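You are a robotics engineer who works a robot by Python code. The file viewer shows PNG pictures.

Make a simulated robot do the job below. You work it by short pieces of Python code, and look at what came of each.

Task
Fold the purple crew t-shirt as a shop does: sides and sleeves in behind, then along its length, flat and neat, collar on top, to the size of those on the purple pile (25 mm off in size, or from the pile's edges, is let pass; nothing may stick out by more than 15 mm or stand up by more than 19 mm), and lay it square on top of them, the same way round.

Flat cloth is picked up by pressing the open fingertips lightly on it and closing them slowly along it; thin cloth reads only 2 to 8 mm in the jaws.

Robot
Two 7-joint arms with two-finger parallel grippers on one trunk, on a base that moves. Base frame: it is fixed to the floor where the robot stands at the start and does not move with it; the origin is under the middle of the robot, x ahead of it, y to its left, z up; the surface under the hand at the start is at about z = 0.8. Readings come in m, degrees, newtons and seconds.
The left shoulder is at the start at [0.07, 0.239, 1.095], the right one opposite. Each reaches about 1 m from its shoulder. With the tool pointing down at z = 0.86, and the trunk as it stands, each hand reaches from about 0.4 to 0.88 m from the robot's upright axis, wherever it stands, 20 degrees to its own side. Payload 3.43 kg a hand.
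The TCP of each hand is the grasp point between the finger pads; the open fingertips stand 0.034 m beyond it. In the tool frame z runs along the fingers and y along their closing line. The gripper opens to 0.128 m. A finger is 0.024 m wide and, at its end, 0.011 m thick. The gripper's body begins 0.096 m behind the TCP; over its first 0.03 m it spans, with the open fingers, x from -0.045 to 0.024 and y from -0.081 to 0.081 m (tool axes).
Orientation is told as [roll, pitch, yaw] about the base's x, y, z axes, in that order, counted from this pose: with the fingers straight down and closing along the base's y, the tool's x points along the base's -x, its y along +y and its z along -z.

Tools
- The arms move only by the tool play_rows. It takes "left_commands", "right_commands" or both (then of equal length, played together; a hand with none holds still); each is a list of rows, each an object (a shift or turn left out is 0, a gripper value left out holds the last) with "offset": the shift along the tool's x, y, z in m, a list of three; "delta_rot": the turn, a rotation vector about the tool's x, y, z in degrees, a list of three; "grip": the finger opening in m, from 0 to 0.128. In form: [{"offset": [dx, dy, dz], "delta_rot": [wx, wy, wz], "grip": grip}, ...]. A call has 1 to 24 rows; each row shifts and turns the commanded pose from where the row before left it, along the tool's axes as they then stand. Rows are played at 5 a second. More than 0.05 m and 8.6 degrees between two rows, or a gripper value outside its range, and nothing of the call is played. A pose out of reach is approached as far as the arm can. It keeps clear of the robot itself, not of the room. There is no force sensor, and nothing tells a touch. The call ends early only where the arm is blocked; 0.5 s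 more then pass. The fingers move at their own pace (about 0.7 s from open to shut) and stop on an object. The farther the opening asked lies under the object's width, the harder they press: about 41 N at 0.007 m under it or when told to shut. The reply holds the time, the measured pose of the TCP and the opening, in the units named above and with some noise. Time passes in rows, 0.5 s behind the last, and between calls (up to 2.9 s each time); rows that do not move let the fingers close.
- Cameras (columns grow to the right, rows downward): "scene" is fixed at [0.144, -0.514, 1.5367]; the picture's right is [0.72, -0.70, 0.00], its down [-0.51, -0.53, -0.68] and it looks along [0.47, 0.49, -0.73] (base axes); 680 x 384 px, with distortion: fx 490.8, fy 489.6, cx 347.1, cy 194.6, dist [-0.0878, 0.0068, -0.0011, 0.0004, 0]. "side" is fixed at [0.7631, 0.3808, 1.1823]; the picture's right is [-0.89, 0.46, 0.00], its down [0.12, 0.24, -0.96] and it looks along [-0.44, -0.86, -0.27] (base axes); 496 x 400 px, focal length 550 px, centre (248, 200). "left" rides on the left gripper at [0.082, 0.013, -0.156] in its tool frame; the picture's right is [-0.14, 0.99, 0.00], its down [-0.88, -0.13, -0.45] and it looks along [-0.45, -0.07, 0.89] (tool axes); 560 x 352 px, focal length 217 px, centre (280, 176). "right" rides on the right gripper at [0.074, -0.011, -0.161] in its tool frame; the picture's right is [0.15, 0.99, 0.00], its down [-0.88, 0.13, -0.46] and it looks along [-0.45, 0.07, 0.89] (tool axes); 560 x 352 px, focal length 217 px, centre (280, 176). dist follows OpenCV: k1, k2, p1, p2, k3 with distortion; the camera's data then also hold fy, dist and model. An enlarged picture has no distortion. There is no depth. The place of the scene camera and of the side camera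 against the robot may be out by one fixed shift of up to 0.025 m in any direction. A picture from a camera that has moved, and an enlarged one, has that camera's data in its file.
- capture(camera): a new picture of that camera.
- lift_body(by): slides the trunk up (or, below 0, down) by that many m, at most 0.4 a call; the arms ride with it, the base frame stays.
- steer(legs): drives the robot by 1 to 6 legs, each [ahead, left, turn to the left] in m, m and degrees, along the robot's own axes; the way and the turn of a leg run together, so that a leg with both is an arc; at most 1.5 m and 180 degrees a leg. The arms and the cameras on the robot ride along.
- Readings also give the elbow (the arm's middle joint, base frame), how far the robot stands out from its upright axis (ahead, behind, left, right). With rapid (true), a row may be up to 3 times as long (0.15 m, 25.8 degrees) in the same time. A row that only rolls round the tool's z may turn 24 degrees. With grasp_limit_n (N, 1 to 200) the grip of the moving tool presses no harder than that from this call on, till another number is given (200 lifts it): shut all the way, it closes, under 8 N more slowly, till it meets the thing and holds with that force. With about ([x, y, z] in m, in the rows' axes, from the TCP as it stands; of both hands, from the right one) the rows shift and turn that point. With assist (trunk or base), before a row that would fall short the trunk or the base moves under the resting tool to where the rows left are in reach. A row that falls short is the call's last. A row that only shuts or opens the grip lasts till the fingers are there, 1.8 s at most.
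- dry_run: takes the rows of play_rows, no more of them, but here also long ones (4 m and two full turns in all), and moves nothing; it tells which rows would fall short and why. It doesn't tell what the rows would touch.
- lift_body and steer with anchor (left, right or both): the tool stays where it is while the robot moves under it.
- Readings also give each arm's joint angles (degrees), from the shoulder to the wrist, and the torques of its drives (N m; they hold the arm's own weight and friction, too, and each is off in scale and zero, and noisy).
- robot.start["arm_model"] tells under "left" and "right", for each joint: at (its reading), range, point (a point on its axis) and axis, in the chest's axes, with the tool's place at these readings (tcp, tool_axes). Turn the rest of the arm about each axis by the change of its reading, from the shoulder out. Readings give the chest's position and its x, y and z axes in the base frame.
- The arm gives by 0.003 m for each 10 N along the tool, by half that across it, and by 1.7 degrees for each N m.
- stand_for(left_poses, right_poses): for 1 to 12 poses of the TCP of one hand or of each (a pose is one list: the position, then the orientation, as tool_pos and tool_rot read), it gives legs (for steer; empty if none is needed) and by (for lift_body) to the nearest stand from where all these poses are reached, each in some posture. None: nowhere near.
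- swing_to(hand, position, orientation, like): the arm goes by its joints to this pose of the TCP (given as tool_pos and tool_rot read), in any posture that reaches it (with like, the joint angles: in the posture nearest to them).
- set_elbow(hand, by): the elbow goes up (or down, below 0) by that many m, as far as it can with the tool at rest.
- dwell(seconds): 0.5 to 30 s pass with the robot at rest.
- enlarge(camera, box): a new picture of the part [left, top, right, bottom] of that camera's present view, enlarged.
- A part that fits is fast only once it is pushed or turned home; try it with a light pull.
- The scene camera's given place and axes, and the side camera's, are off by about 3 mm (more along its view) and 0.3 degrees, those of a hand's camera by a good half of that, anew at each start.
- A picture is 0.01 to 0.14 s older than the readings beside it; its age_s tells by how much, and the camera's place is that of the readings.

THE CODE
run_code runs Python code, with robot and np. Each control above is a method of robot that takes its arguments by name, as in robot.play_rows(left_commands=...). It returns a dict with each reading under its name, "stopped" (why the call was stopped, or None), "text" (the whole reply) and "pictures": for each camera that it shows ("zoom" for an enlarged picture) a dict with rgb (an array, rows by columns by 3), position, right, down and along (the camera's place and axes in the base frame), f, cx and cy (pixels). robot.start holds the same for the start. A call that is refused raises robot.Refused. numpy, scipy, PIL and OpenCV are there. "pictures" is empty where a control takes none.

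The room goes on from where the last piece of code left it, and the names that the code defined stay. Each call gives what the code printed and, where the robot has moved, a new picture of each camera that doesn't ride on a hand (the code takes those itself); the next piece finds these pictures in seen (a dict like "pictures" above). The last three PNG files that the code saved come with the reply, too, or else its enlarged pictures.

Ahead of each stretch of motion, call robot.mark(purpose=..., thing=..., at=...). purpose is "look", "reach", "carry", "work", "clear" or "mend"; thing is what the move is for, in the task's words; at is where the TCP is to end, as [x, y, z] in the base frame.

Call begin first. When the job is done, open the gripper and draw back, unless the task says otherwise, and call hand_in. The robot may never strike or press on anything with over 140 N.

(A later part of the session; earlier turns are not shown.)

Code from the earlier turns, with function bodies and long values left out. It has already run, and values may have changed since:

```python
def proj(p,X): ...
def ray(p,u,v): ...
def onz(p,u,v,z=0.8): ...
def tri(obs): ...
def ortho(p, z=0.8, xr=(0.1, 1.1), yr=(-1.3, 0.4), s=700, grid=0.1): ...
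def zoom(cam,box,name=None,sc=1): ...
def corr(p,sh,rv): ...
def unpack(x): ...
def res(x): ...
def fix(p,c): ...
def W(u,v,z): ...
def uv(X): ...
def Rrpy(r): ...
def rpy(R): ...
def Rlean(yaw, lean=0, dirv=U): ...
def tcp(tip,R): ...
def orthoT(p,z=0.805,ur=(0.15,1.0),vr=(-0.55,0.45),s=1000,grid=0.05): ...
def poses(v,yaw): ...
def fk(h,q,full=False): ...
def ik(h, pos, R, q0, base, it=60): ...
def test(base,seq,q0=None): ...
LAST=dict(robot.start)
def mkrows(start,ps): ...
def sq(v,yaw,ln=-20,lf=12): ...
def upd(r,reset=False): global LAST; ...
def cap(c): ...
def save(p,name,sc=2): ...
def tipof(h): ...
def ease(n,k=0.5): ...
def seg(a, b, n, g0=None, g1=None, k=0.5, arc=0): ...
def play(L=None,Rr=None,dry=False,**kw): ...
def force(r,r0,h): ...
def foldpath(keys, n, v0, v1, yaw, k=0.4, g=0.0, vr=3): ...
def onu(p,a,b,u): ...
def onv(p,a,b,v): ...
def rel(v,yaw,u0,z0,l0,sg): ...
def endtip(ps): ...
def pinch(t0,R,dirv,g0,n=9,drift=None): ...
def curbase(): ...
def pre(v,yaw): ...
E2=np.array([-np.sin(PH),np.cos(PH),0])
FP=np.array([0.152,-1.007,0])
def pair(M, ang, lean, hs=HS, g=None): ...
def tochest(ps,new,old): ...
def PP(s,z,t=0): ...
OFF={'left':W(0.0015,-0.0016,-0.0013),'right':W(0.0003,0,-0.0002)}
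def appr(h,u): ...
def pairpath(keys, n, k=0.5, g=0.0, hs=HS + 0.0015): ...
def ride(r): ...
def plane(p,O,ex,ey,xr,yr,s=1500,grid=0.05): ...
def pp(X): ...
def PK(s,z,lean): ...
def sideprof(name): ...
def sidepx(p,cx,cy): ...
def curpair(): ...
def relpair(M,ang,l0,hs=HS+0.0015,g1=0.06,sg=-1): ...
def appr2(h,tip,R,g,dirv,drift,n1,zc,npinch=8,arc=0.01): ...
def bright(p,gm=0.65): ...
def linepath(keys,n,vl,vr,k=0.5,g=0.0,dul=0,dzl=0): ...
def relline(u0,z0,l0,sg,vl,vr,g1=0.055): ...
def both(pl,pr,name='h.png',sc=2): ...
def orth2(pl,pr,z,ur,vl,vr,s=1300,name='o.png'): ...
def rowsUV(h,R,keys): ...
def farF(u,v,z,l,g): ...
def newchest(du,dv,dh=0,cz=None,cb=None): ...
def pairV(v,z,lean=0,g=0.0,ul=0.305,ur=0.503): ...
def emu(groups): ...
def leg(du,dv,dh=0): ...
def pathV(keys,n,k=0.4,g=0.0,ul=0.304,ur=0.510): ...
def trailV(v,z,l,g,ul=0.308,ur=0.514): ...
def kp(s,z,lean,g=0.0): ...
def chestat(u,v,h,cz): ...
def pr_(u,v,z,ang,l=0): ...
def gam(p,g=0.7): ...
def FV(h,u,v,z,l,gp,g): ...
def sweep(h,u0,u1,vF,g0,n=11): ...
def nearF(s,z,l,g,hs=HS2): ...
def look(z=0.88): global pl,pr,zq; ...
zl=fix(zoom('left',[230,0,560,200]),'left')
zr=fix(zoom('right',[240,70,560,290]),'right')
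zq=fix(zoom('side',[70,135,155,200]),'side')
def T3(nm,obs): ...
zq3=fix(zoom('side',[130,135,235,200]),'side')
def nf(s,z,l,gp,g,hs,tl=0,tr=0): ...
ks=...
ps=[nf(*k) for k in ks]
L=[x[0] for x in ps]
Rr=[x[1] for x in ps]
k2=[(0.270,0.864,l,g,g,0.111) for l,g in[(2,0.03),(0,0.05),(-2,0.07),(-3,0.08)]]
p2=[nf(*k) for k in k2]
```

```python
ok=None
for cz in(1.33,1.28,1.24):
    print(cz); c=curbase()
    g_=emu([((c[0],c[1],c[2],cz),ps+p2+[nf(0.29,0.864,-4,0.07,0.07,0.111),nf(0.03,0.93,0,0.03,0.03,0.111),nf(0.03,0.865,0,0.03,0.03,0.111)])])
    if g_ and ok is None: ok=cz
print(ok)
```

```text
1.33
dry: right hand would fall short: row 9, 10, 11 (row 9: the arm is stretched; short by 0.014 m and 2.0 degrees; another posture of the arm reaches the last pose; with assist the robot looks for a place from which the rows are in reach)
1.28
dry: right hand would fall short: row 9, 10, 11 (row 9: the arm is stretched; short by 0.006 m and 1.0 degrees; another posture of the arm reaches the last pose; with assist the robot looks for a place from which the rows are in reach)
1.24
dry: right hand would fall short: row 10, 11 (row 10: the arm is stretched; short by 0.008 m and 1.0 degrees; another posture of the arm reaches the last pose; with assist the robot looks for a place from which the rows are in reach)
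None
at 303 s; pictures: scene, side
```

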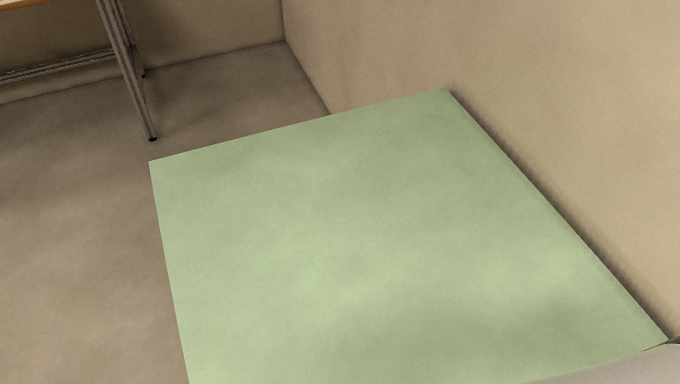

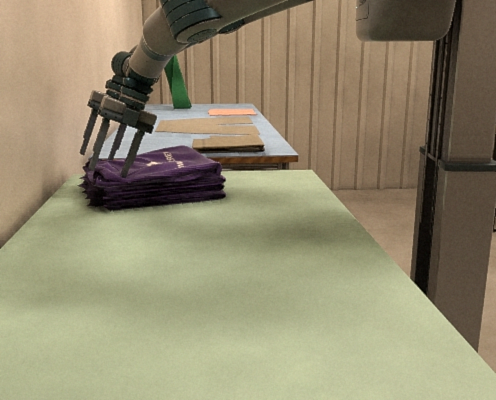

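```python
print(uv(np.array(LAST['robot x, y, heading'][:2]+[0])),LAST['stands out'])
for du,dv,dh,cz in[(0.04,0,0,1.40),(0.04,0,0,1.30),(0.05,-0.01,0,1.30),(0.0,0,8,1.30),(0.04,0,6,1.30)]:
    print(du,dv,dh,cz)
    g_=emu([(newchest(du,dv,dh,cz),ps+p2+[nf(0.29,0.864,-4,0.07,0.07,0.111),nf(0.03,0.93,0,0.03,0.03,0.111),nf(0.03,0.865,0,0.03,0.03,0.111)])])
```

```text
[ 0.04542047 -0.62122004  0.        ] [0.86, 0.3, 0.36, 0.44]
0.04 0 0 1.4
dry: right hand would fall short: row 10, 11 (row 10: the arm is stretched; short by 0.008 m and 1.0 degrees; another posture of the arm reaches the last pose; with assist the robot looks for a place from which the rows are in reach)
0.04 0 0 1.3
dry: every row is in reach
0.05 -0.01 0 1.3
dry: every row is in reach
0.0 0 8 1.3
dry: right hand would fall short: row 11 (row 11: the arm is stretched; short by 0.007 m and 0.0 degrees; another posture of the arm reaches the last pose; with assist the robot looks for a place from which the rows are in reach)
0.04 0 6 1.3
dry: every row is in reach
at 303 s; pictures: scene, side
```

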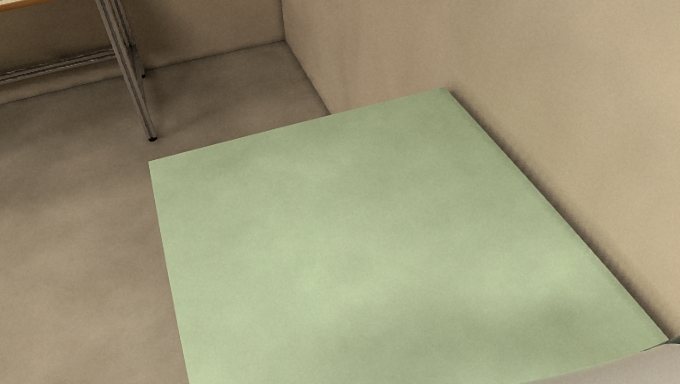

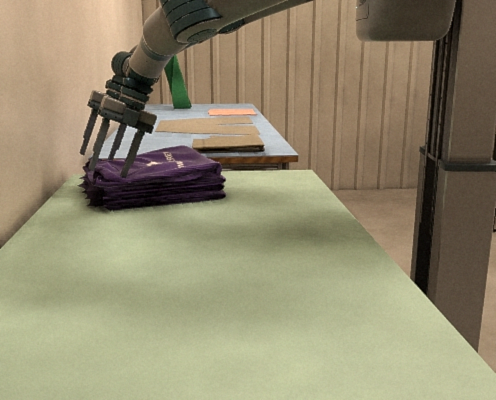

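```python
robot.mark(purpose='work',thing='folded purple t-shirt, smooth the shoulders flat',at=list(p2[-1][1][0]))
up=[nf(0.275,0.89,20,0.06,0.055,0.107),nf(0.272,0.908,14,0.035,0.032,0.11),nf(0.270,0.915,8,0.014,0.014,0.111)]
r=play([x[0] for x in up],[x[1] for x in up])
r=robot.steer(legs=[leg(0.045,0)],anchor='both'); print(r['stopped']); ride(r)
r=robot.lift_body(by=-0.10,anchor='both'); print(r['stopped']); ride(r)
dn=[nf(0.270,0.90,3,0.014,0.014,0.111),nf(0.270,0.884,0,0.014,0.014,0.111),nf(0.270,0.871,0,0.014,0.014,0.111),nf(0.270,0.864,0,0.014,0.014,0.111)]
L=[x[0] for x in dn]; Rr=[x[1] for x in dn]
if play(L+[x[0] for x in p2],Rr+[x[1] for x in p2],dry=True):
    r=play(L,Rr); look()
```

```text
left tip uvz [ 0.748  -0.6798  0.9162] rot [-8.1, 0.3, 85.2] w 0.0142 err mm [-1.3  3.3  1.6] 
   q [72.4, 11.7, -94.4, 70.5, -112.5, 76.2, -1.8] tq [26.67, 0.24, 6.51, 1.14, -0.45, -0.2, -0.14]
right tip uvz [ 0.8137 -0.8924  0.9154] rot [-8.2, 0.1, 84.9] w 0.0141 err mm [ 0.2  1.2 -0.3] 
   q [77.7, 16.6, -103.6, 50.4, -90.4, 61.1, 100.9] tq [30.64, 0.36, 5.6, -1.77, -0.25, -0.17, 0.02]
t 304.6 stopped None base [-0.1906, -0.593, -30.2] chest [-0.1831, -0.598, 1.4014]
None
left tip uvz [ 0.7486 -0.6796  0.9154] rot [-8.1, 0.2, 85.2] w 0.0142 err mm [-1.5  1.6  1.3] 
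   q [71.8, 14.2, -95.3, 80.7, -114.7, 78.2, 6.1] tq [25.89, 0.02, 7.8, 1.83, -0.39, 0.03, 0.01]
right tip uvz [ 0.8133 -0.8926  0.9151] rot [-8.1, 0.1, 85.0] w 0.0141 err mm [-0.3  0.   0.2] 
   q [79.1, 23.3, -105.9, 66.4, -95.0, 59.8, 111.4] tq [29.54, 0.62, 6.98, -0.9, -0.07, -0.02, 0.0]
t 306.6 stopped None base [-0.1511, -0.6111, -30.1] chest [-0.141, -0.6147, 1.4014]
None
left tip uvz [ 0.7482 -0.6796  0.9166] rot [-8.1, 0.3, 85.2] w 0.0142 err mm [-1.5  1.6  1.3] 
   q [79.3, 16.2, -91.6, 87.7, -108.5, 85.7, 8.0] tq [25.78, 0.01, 8.31, 0.45, -0.32, 0.04, 0.03]
right tip uvz [ 0.8131 -0.8928  0.9159] rot [-8.2, 0.1, 84.9] w 0.0141 err mm [-0.3  0.   0.2] 
   q [87.4, 26.5, -104.1, 74.0, -91.8, 67.0, 113.9] tq [30.35, 0.33, 8.17, -1.93, -0.15, -0.08, -0.08]
t 308.8 stopped None base [-0.1511, -0.6111, -30.1] chest [-0.1416, -0.6143, 1.3008]
dry: every row is in reach
left tip uvz [ 0.7482 -0.6807  0.8673] rot [0.0, 0.0, 85.3] w 0.0142 err mm [-1.1  2.2  4.6] 
   q [74.9, 14.7, -90.6, 77.6, -103.6, 82.5, -0.9] tq [21.81, -0.26, 5.19, 1.09, -0.04, 0.0, -0.03]
right tip uvz [ 0.8127 -0.8921  0.8674] rot [-0.2, 0.0, 85.0] w 0.0142 err mm [-0.8  1.3  3.6] 
   q [83.0, 19.5, -104.6, 59.5, -87.4, 71.7, 105.6] tq [26.98, 0.04, 5.33, -2.35, -0.29, -0.01, -0.11]
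t 309.9 stopped None base [-0.1511, -0.6111, -30.1] chest [-0.1427, -0.6129, 1.3013]
at 310 s; pictures: scene, side, pl.png, h.png, o.png
```

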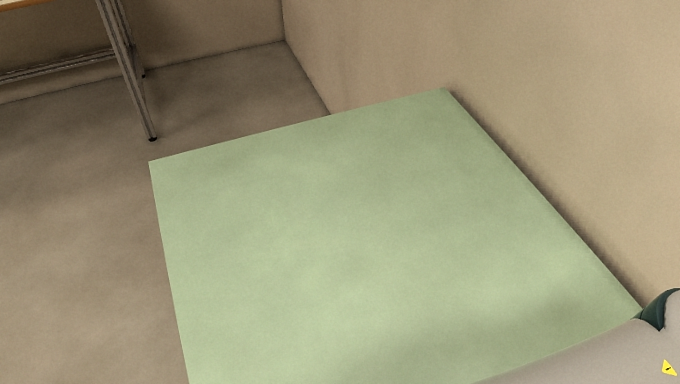

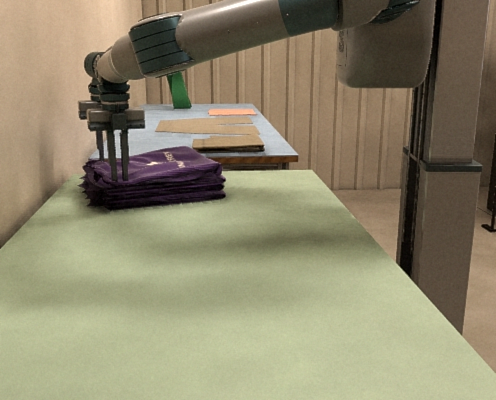

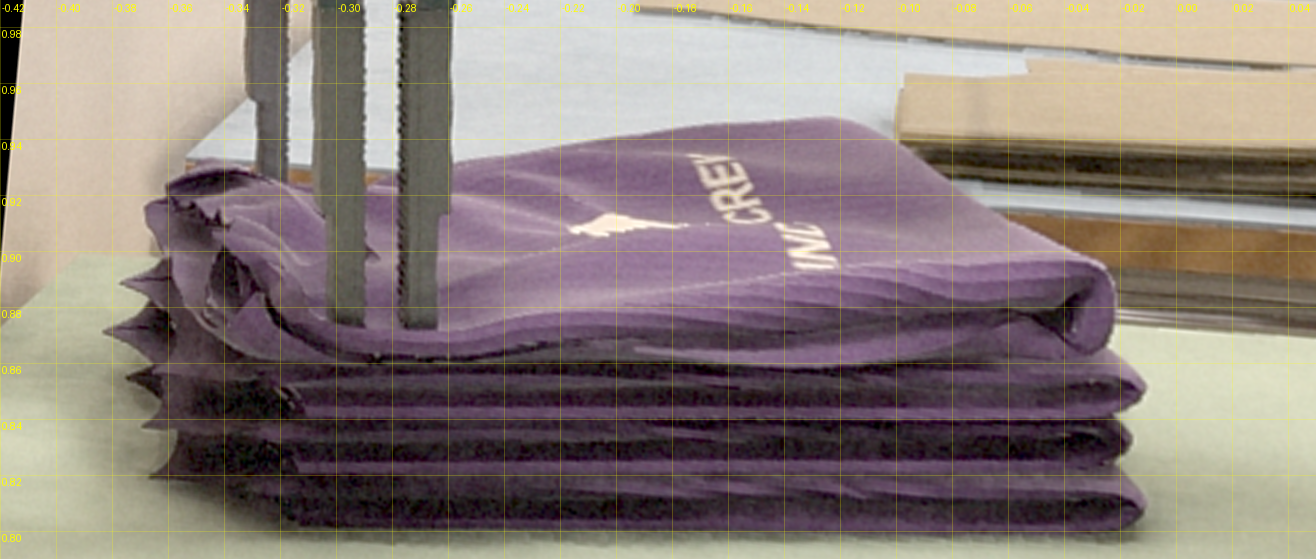

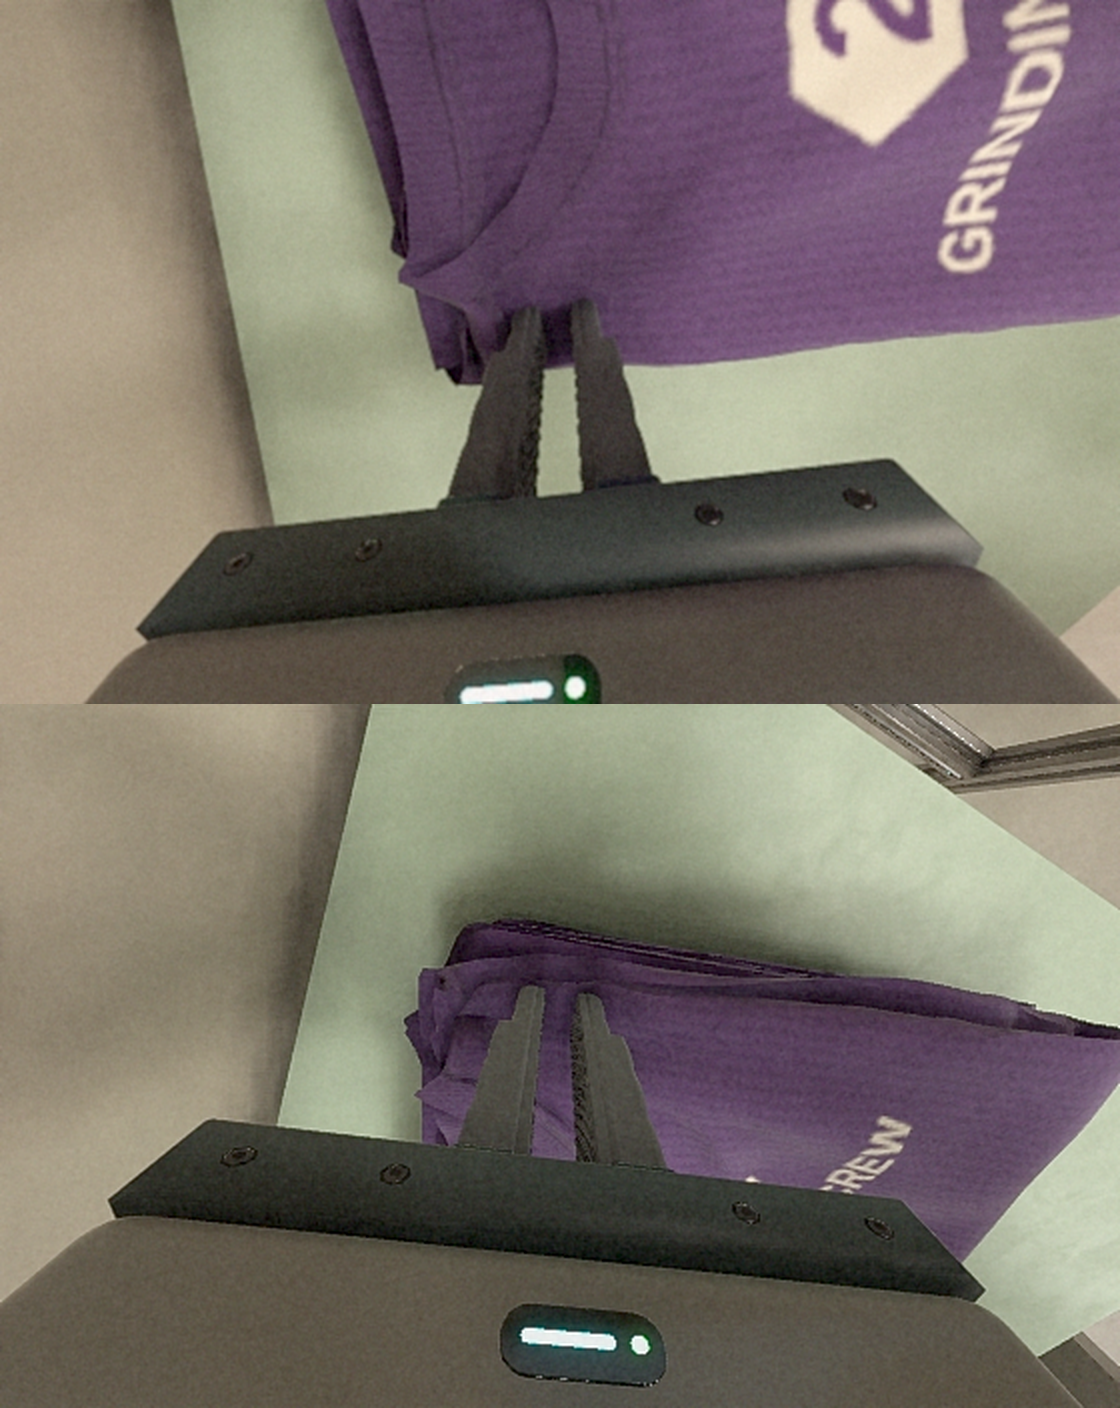

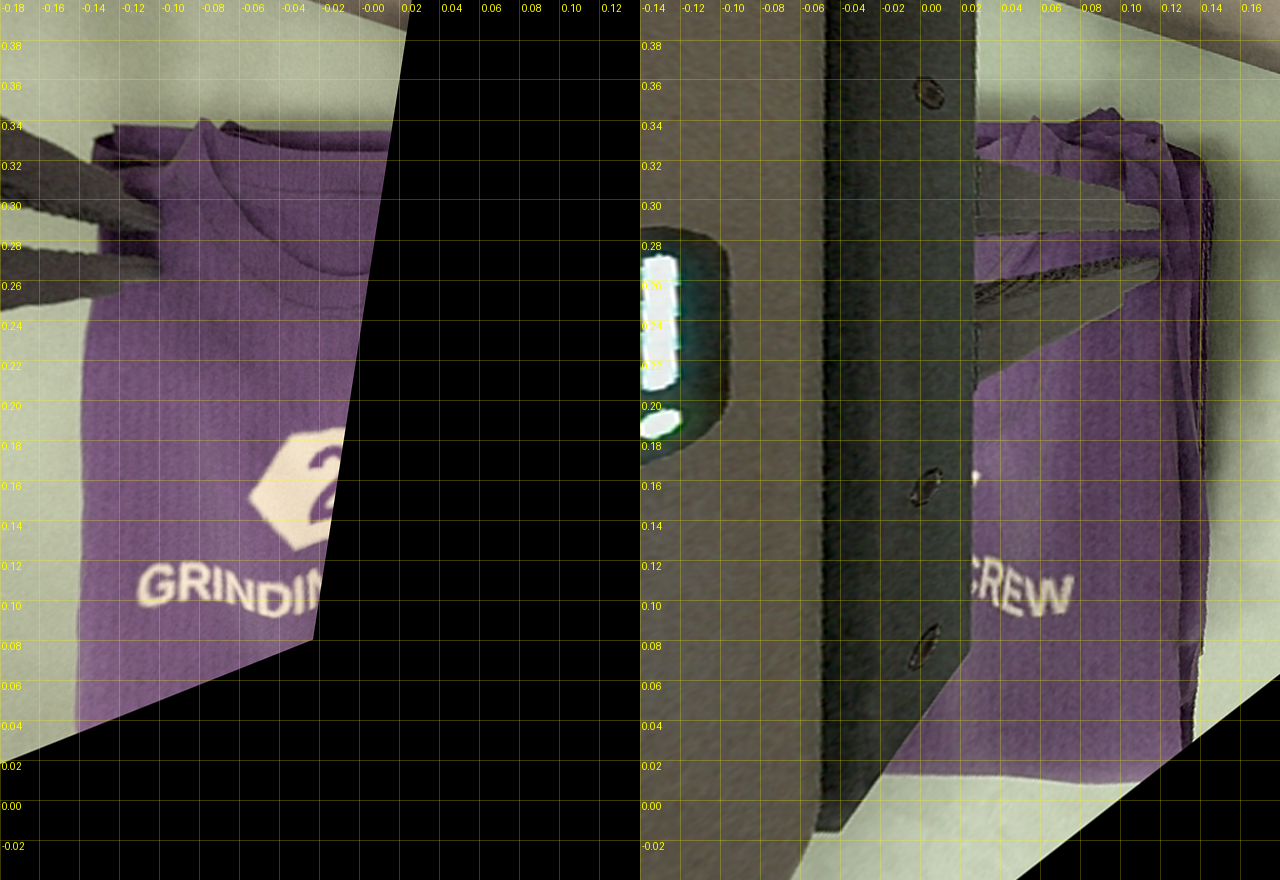

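```python
gs=[0.014,0.022,0.030,0.038,0.046,0.054,0.062,0.070,0.078]
lam=lambda g: float(np.interp(g,[0.014,0.022,0.032,0.042,0.052,0.062,0.072,0.082],[4,4,3.3,2.3,1,-1,-2,-2.3]))
ps=[]
for i,g in enumerate(gs):
    gp=min(0.078,g+0.006); ps.append(nf(0.270,0.8655,lam(gp),gp,g,0.111))
ps+=[nf(0.270,0.8655,-2.2,0.078,0.078,0.111),nf(0.270,0.88,0,0.078,0.078,0.111),nf(0.266,0.91,3,0.078,0.078,0.108),nf(0.25,0.945,5,0.078,0.078,0.105)]
L=[x[0] for x in ps]; Rr=[x[1] for x in ps]
if play(L,Rr,dry=True):
    r=play(L,Rr); look()
```

```text
dry: every row is in reach
left tip uvz [ 0.7617 -0.6835  0.9474] rot [-5.0, 0.0, 84.9] w 0.0775 err mm [-0.7  1.6  0.3] 
   q [81.6, 15.2, -89.4, 83.0, -103.1, 87.6, 3.0] tq [26.31, -0.08, 9.44, 1.05, -0.16, -0.01, 0.0]
right tip uvz [ 0.822  -0.884   0.9479] rot [-4.9, 0.0, 85.0] w 0.0775 err mm [-0.8  0.2 -0.3] 
   q [89.4, 23.2, -102.6, 68.7, -87.8, 73.1, 110.6] tq [29.79, -0.09, 7.85, -1.74, -0.15, -0.03, -0.08]
t 313.9 stopped None base [-0.1511, -0.6111, -30.1] chest [-0.1413, -0.6143, 1.3009]
at 314 s; pictures: scene, side, pl.png, h.png, o.png
```

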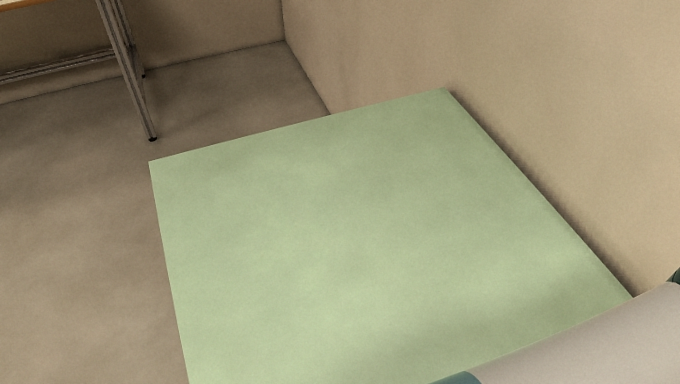

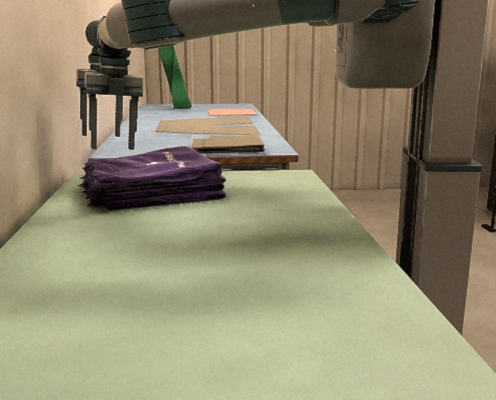

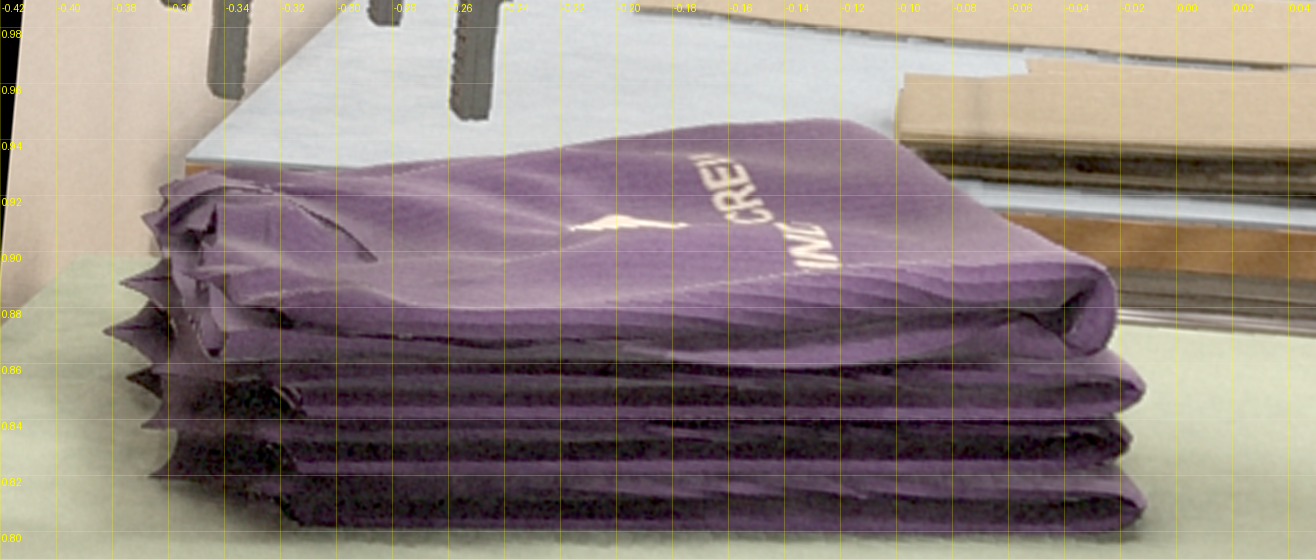

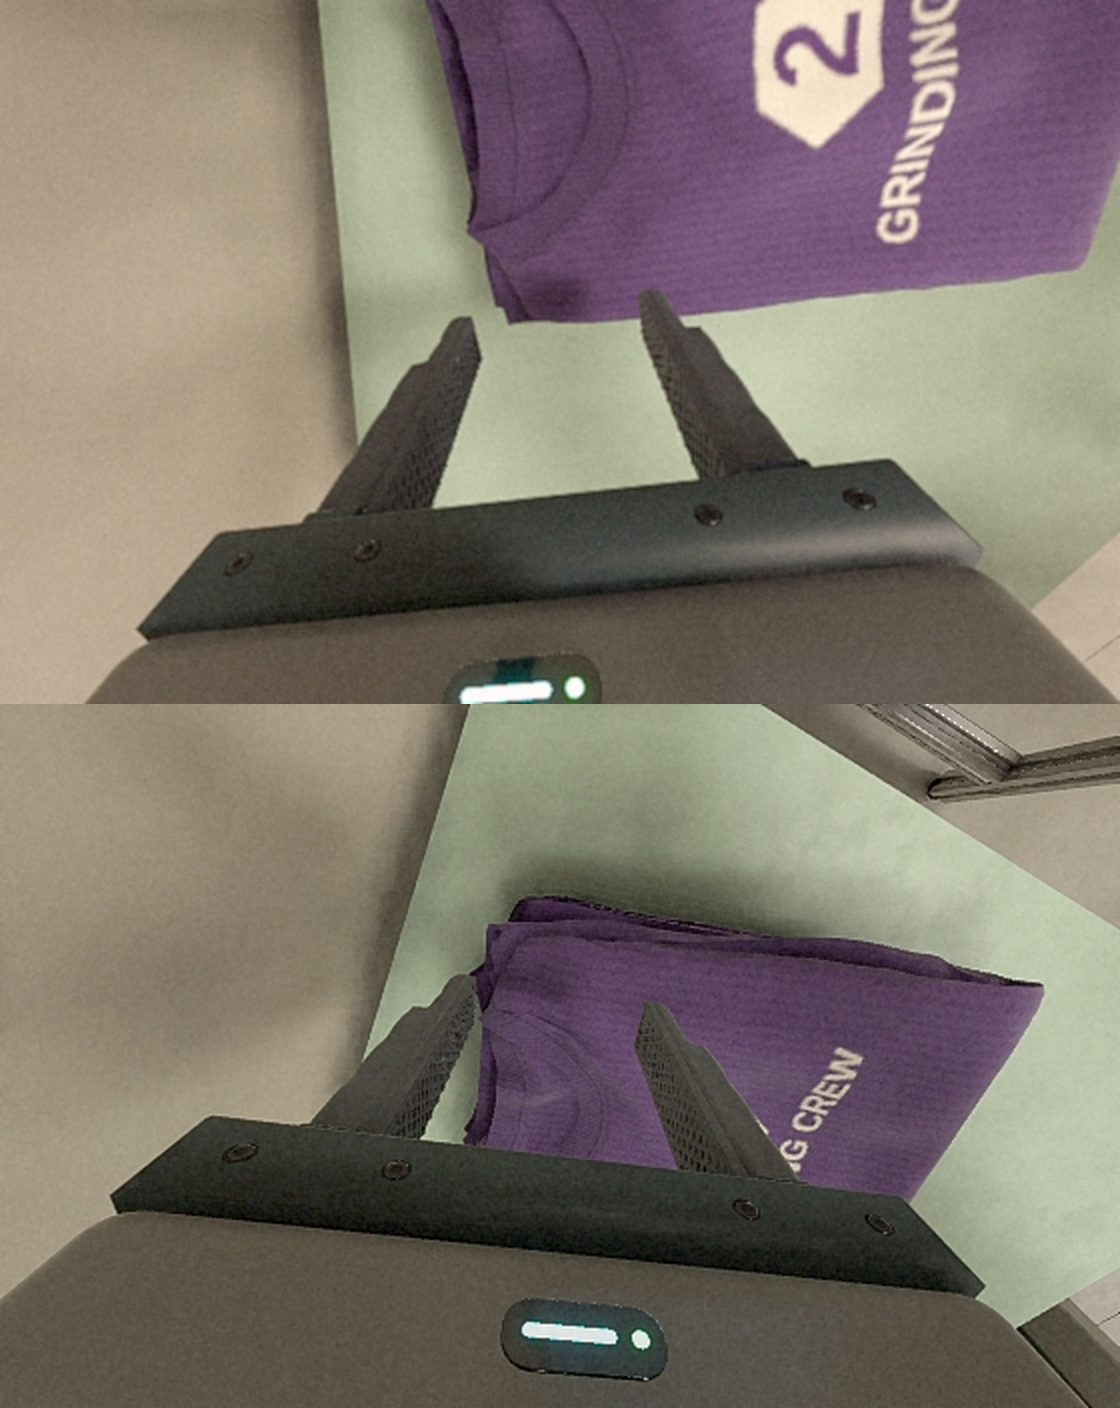

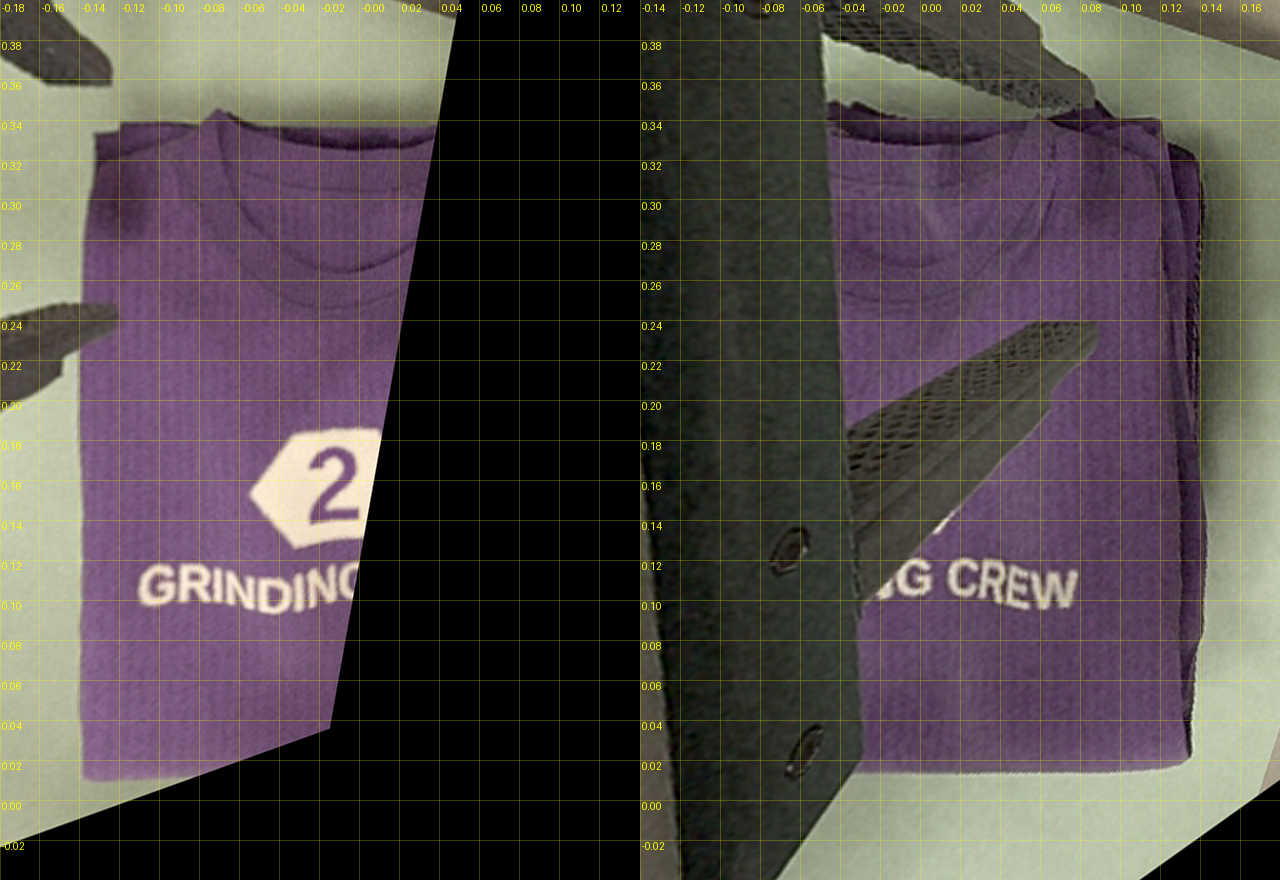

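```python
zl=fix(zoom('left',[190,0,390,180]),'left'); save(gam(zl),'zl.png',2.4)
zr=fix(zoom('right',[200,80,400,240]),'right'); save(gam(zr),'zr.png',2.4)
zq=fix(zoom('side',[70,135,155,200]),'side'); save(gam(zq,0.5),'zq.png',2.4)
```

```text
at 314 s; pictures: zl.png, zr.png, zq.png
```

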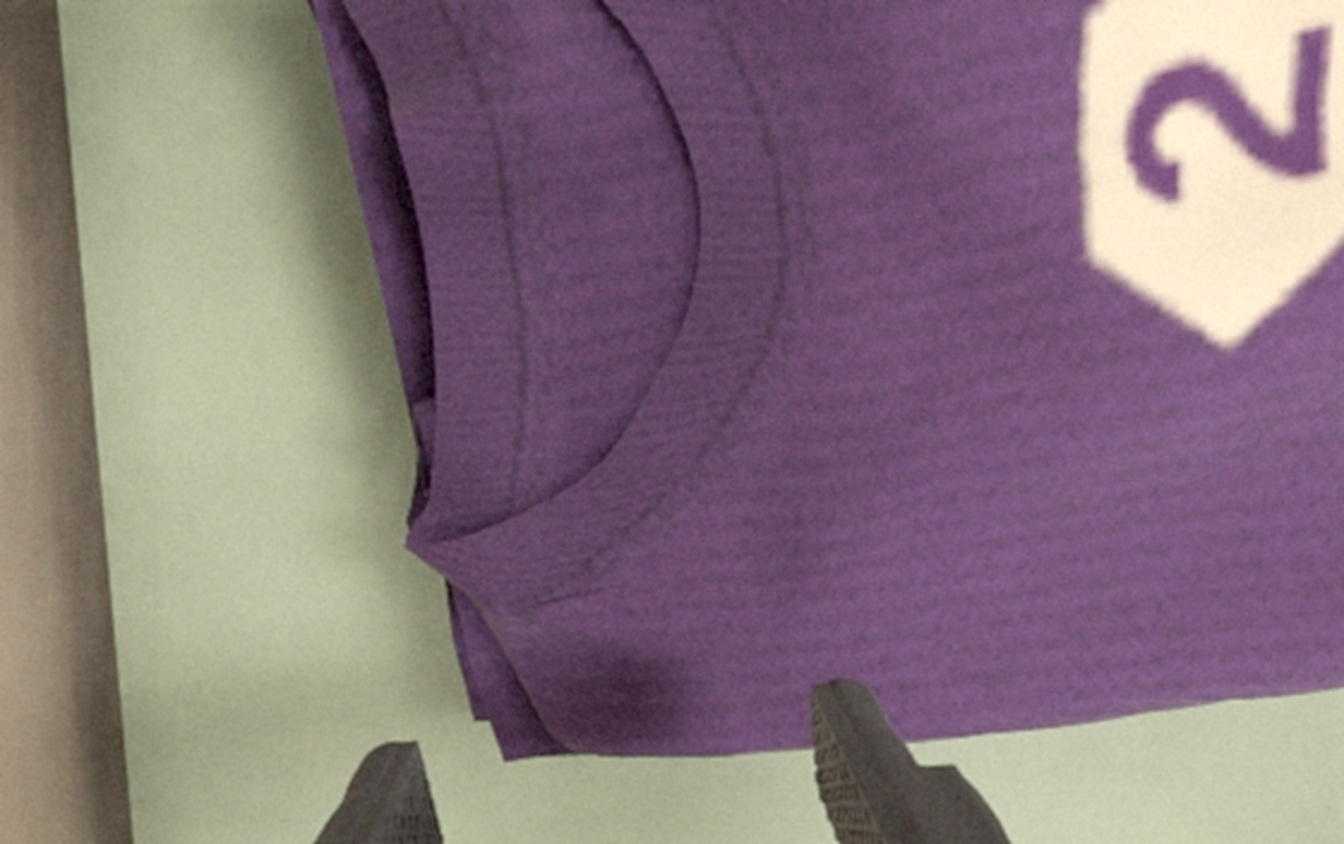

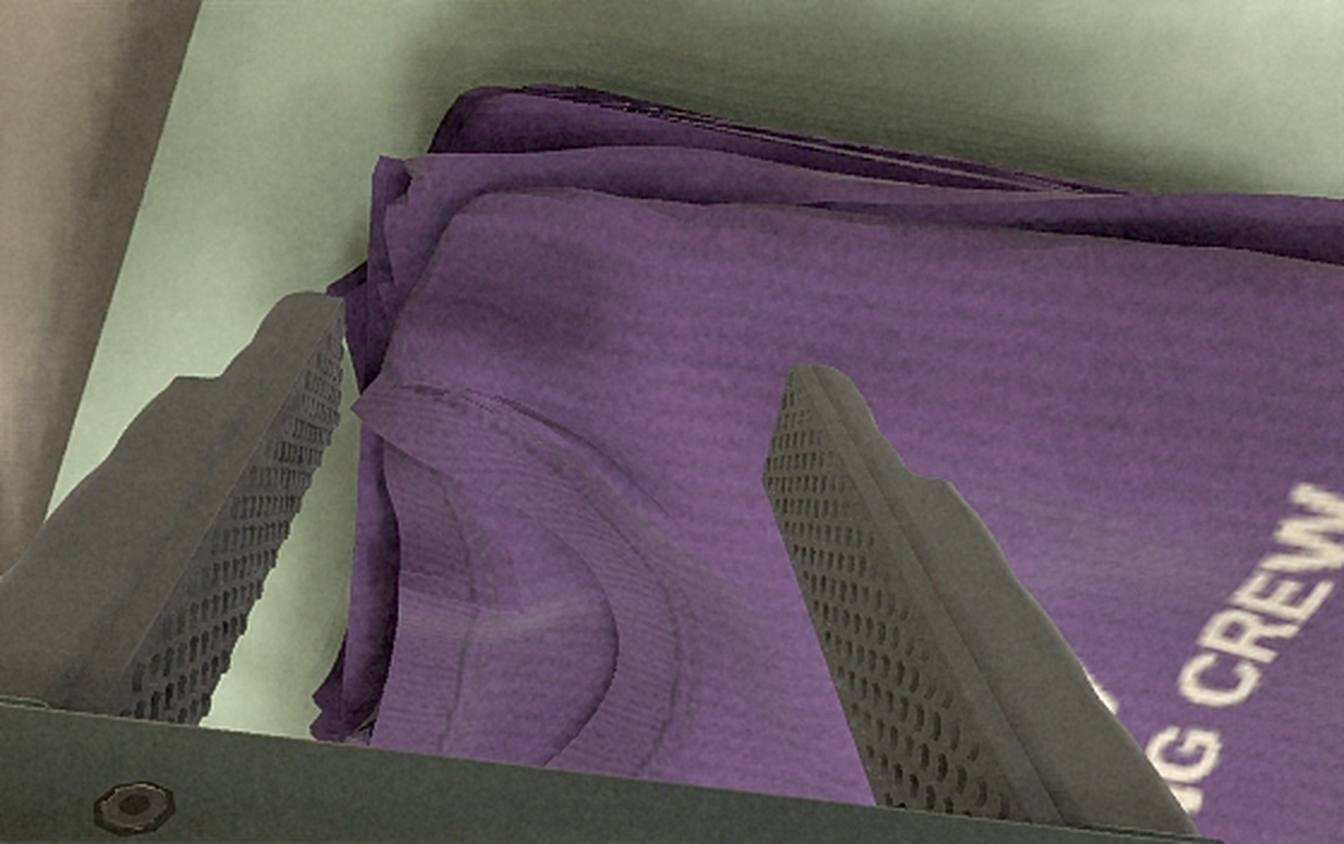

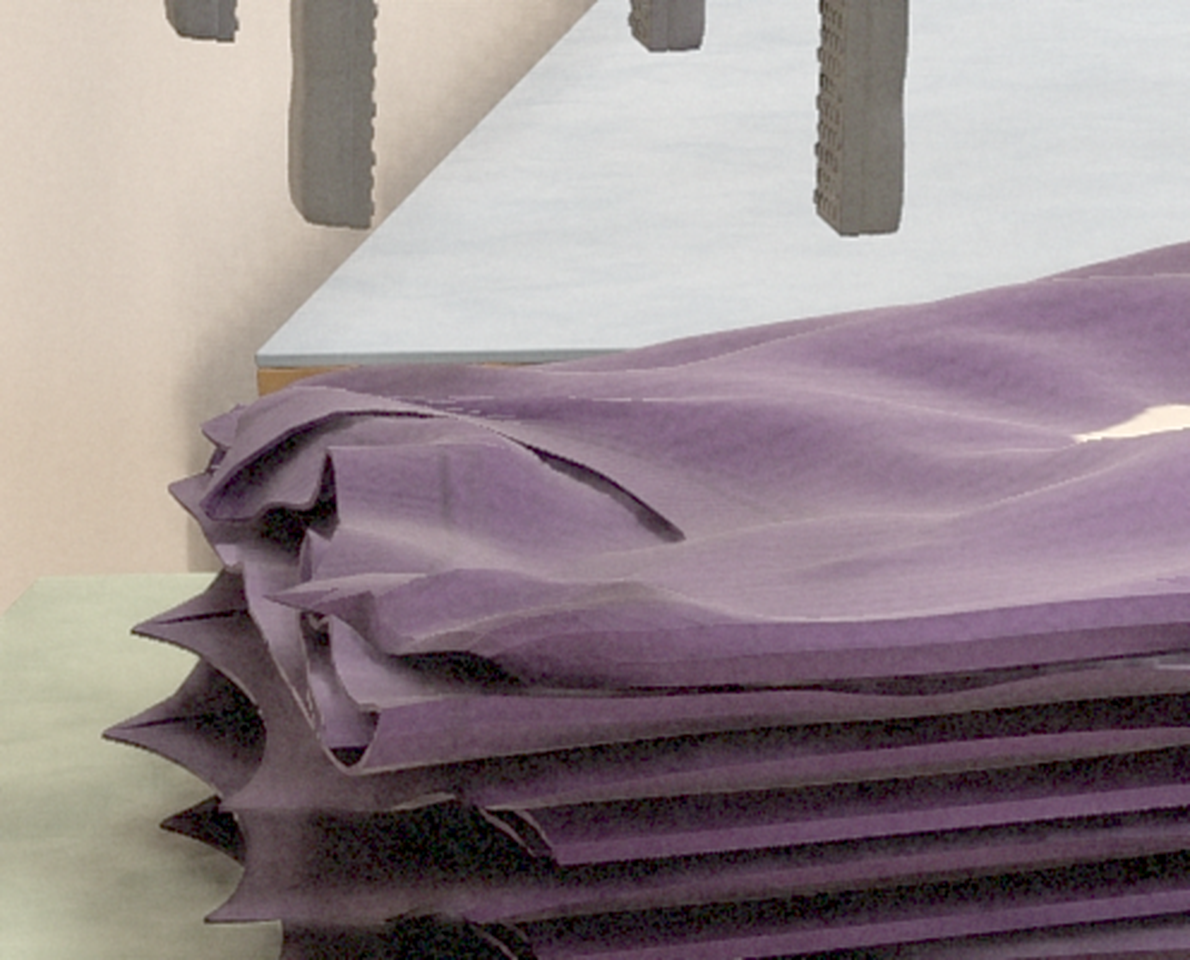

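```python
T3('left peak',[(zl,406,544),(zq,268,597)])
T3('left hem corner',[(zl,505,760),(zq,378,708)])
T3('left hem corner2',[(zl,474,718),(zq,335,748)])
T3('left sh',[(zl,575,750),(zq,500,655)])
T3('right peak',[(zr,352,408),(zq,168,490)])
T3('right peak b',[(zr,352,408),(zq,203,512)])
T3('right hem corner',[(zr,380,157),(zq,202,430)])
T3('back neck bump',[(zr,400,590),(zq,330,451)])
T3('back neck bump L',[(zl,390,95),(zq,330,451)])
T3('front neck',[(zl,700,220),(zq,684,538)])
def ont(p_,a,b,t):
    d=ray(p_,a,b); X=p_['position']+d*(t-(p_['position']-FP)@E2)/(d@E2); return pp(X).round(4)
for t in(-0.04,-0.06): print('collar band top',ont(zq,320/2.4,388/2.4,t))
print('right sh top',ont(zq,420/2.4,365/2.4,-0.105))
for nm,pt in[('R sh',(470,200)),('R hem',(380,157))]: print(nm,pp(onz(zr,pt[0]/2.4,pt[1]/2.4,0.875)).round(4))
```

```text
left peak [0.347  0.0711 0.8774] [[-0.8, 0.0], [1.2, 0.3]]
left hem corner [0.3369 0.136  0.8711] [[-1.7, 0.1], [3.1, 0.5]]
left hem corner2 [0.3444 0.1254 0.8625] [[0.0, 0.0], [0.0, 0.1]]
left sh [0.3151 0.1326 0.8776] [[-2.4, 0.0], [4.1, 0.4]]
right peak [ 0.3477 -0.0554  0.8708] [[-4.3, -0.9], [6.2, 0.7]]
right peak b [ 0.3451 -0.0536  0.867 ] [[1.1, 0.2], [-1.5, -0.1]]
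right hem corner [ 0.3391 -0.1188  0.87  ] [[4.7, 1.2], [-5.6, -0.6]]
back neck bump [ 0.3255 -0.0123  0.8854] [[1.0, 0.2], [-1.3, 0.1]]
back neck bump L [ 0.3239 -0.0197  0.8838] [[-0.2, 0.0], [0.3, 0.1]]
front neck [0.2641 0.0119 0.8684] [[-1.0, 0.0], [1.3, 0.1]]
collar band top [ 0.3225 -0.04    0.8919]
collar band top [ 0.3201 -0.06    0.8879]
right sh top [ 0.2951 -0.105   0.8819]
R sh [ 0.3192 -0.1136  0.875 ]
R hem [ 0.3407 -0.1201  0.875 ]
at 314 s; pictures: none, as the robot has not moved
```

```python
ks=[(0.238,0.915,10,0.078,0.078,0.105),(0.229,0.888,16,0.078,0.078,0.105),(0.230,0.875,18,0.078,0.078,0.105),(0.236,0.872,18,0.078,0.078,0.105),(0.245,0.872,18,0.078,0.078,0.105),(0.254,0.872,18,0.078,0.078,0.105),(0.260,0.872,18,0.078,0.078,0.105)]
ps=[nf(*k) for k in ks]; L=[x[0] for x in ps]; Rr=[x[1] for x in ps]
if play(L,Rr,dry=True):
    robot.mark(purpose='work',thing='folded purple t-shirt, smooth the top half over the hem',at=list(Rr[-1][0]))
    r=play(L,Rr); look(0.874)
```

```text
dry: every row is in reach
left tip uvz [ 0.7684 -0.6815  0.8841] rot [-17.7, -0.1, 85.1] w 0.0775 err mm [-1.6  1.1  1.4] 
   q [78.0, 13.8, -97.0, 87.3, -119.1, 83.4, 12.8] tq [24.83, 0.72, 7.6, 0.04, -0.79, 0.14, 0.11]
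right tip uvz [ 0.8295 -0.8819  0.8839] rot [-17.5, -0.1, 84.9] w 0.0775 err mm [-1.  -0.1  0.1] 
   q [83.8, 28.3, -104.7, 77.7, -100.9, 55.9, 119.6] tq [28.92, 0.69, 8.12, -1.15, -0.41, -0.64, -0.02]
t 315.8 stopped None base [-0.1511, -0.6111, -30.1] chest [-0.1424, -0.6141, 1.3022]
at 316 s; pictures: scene, side, pl.png, h.png, o.png
```

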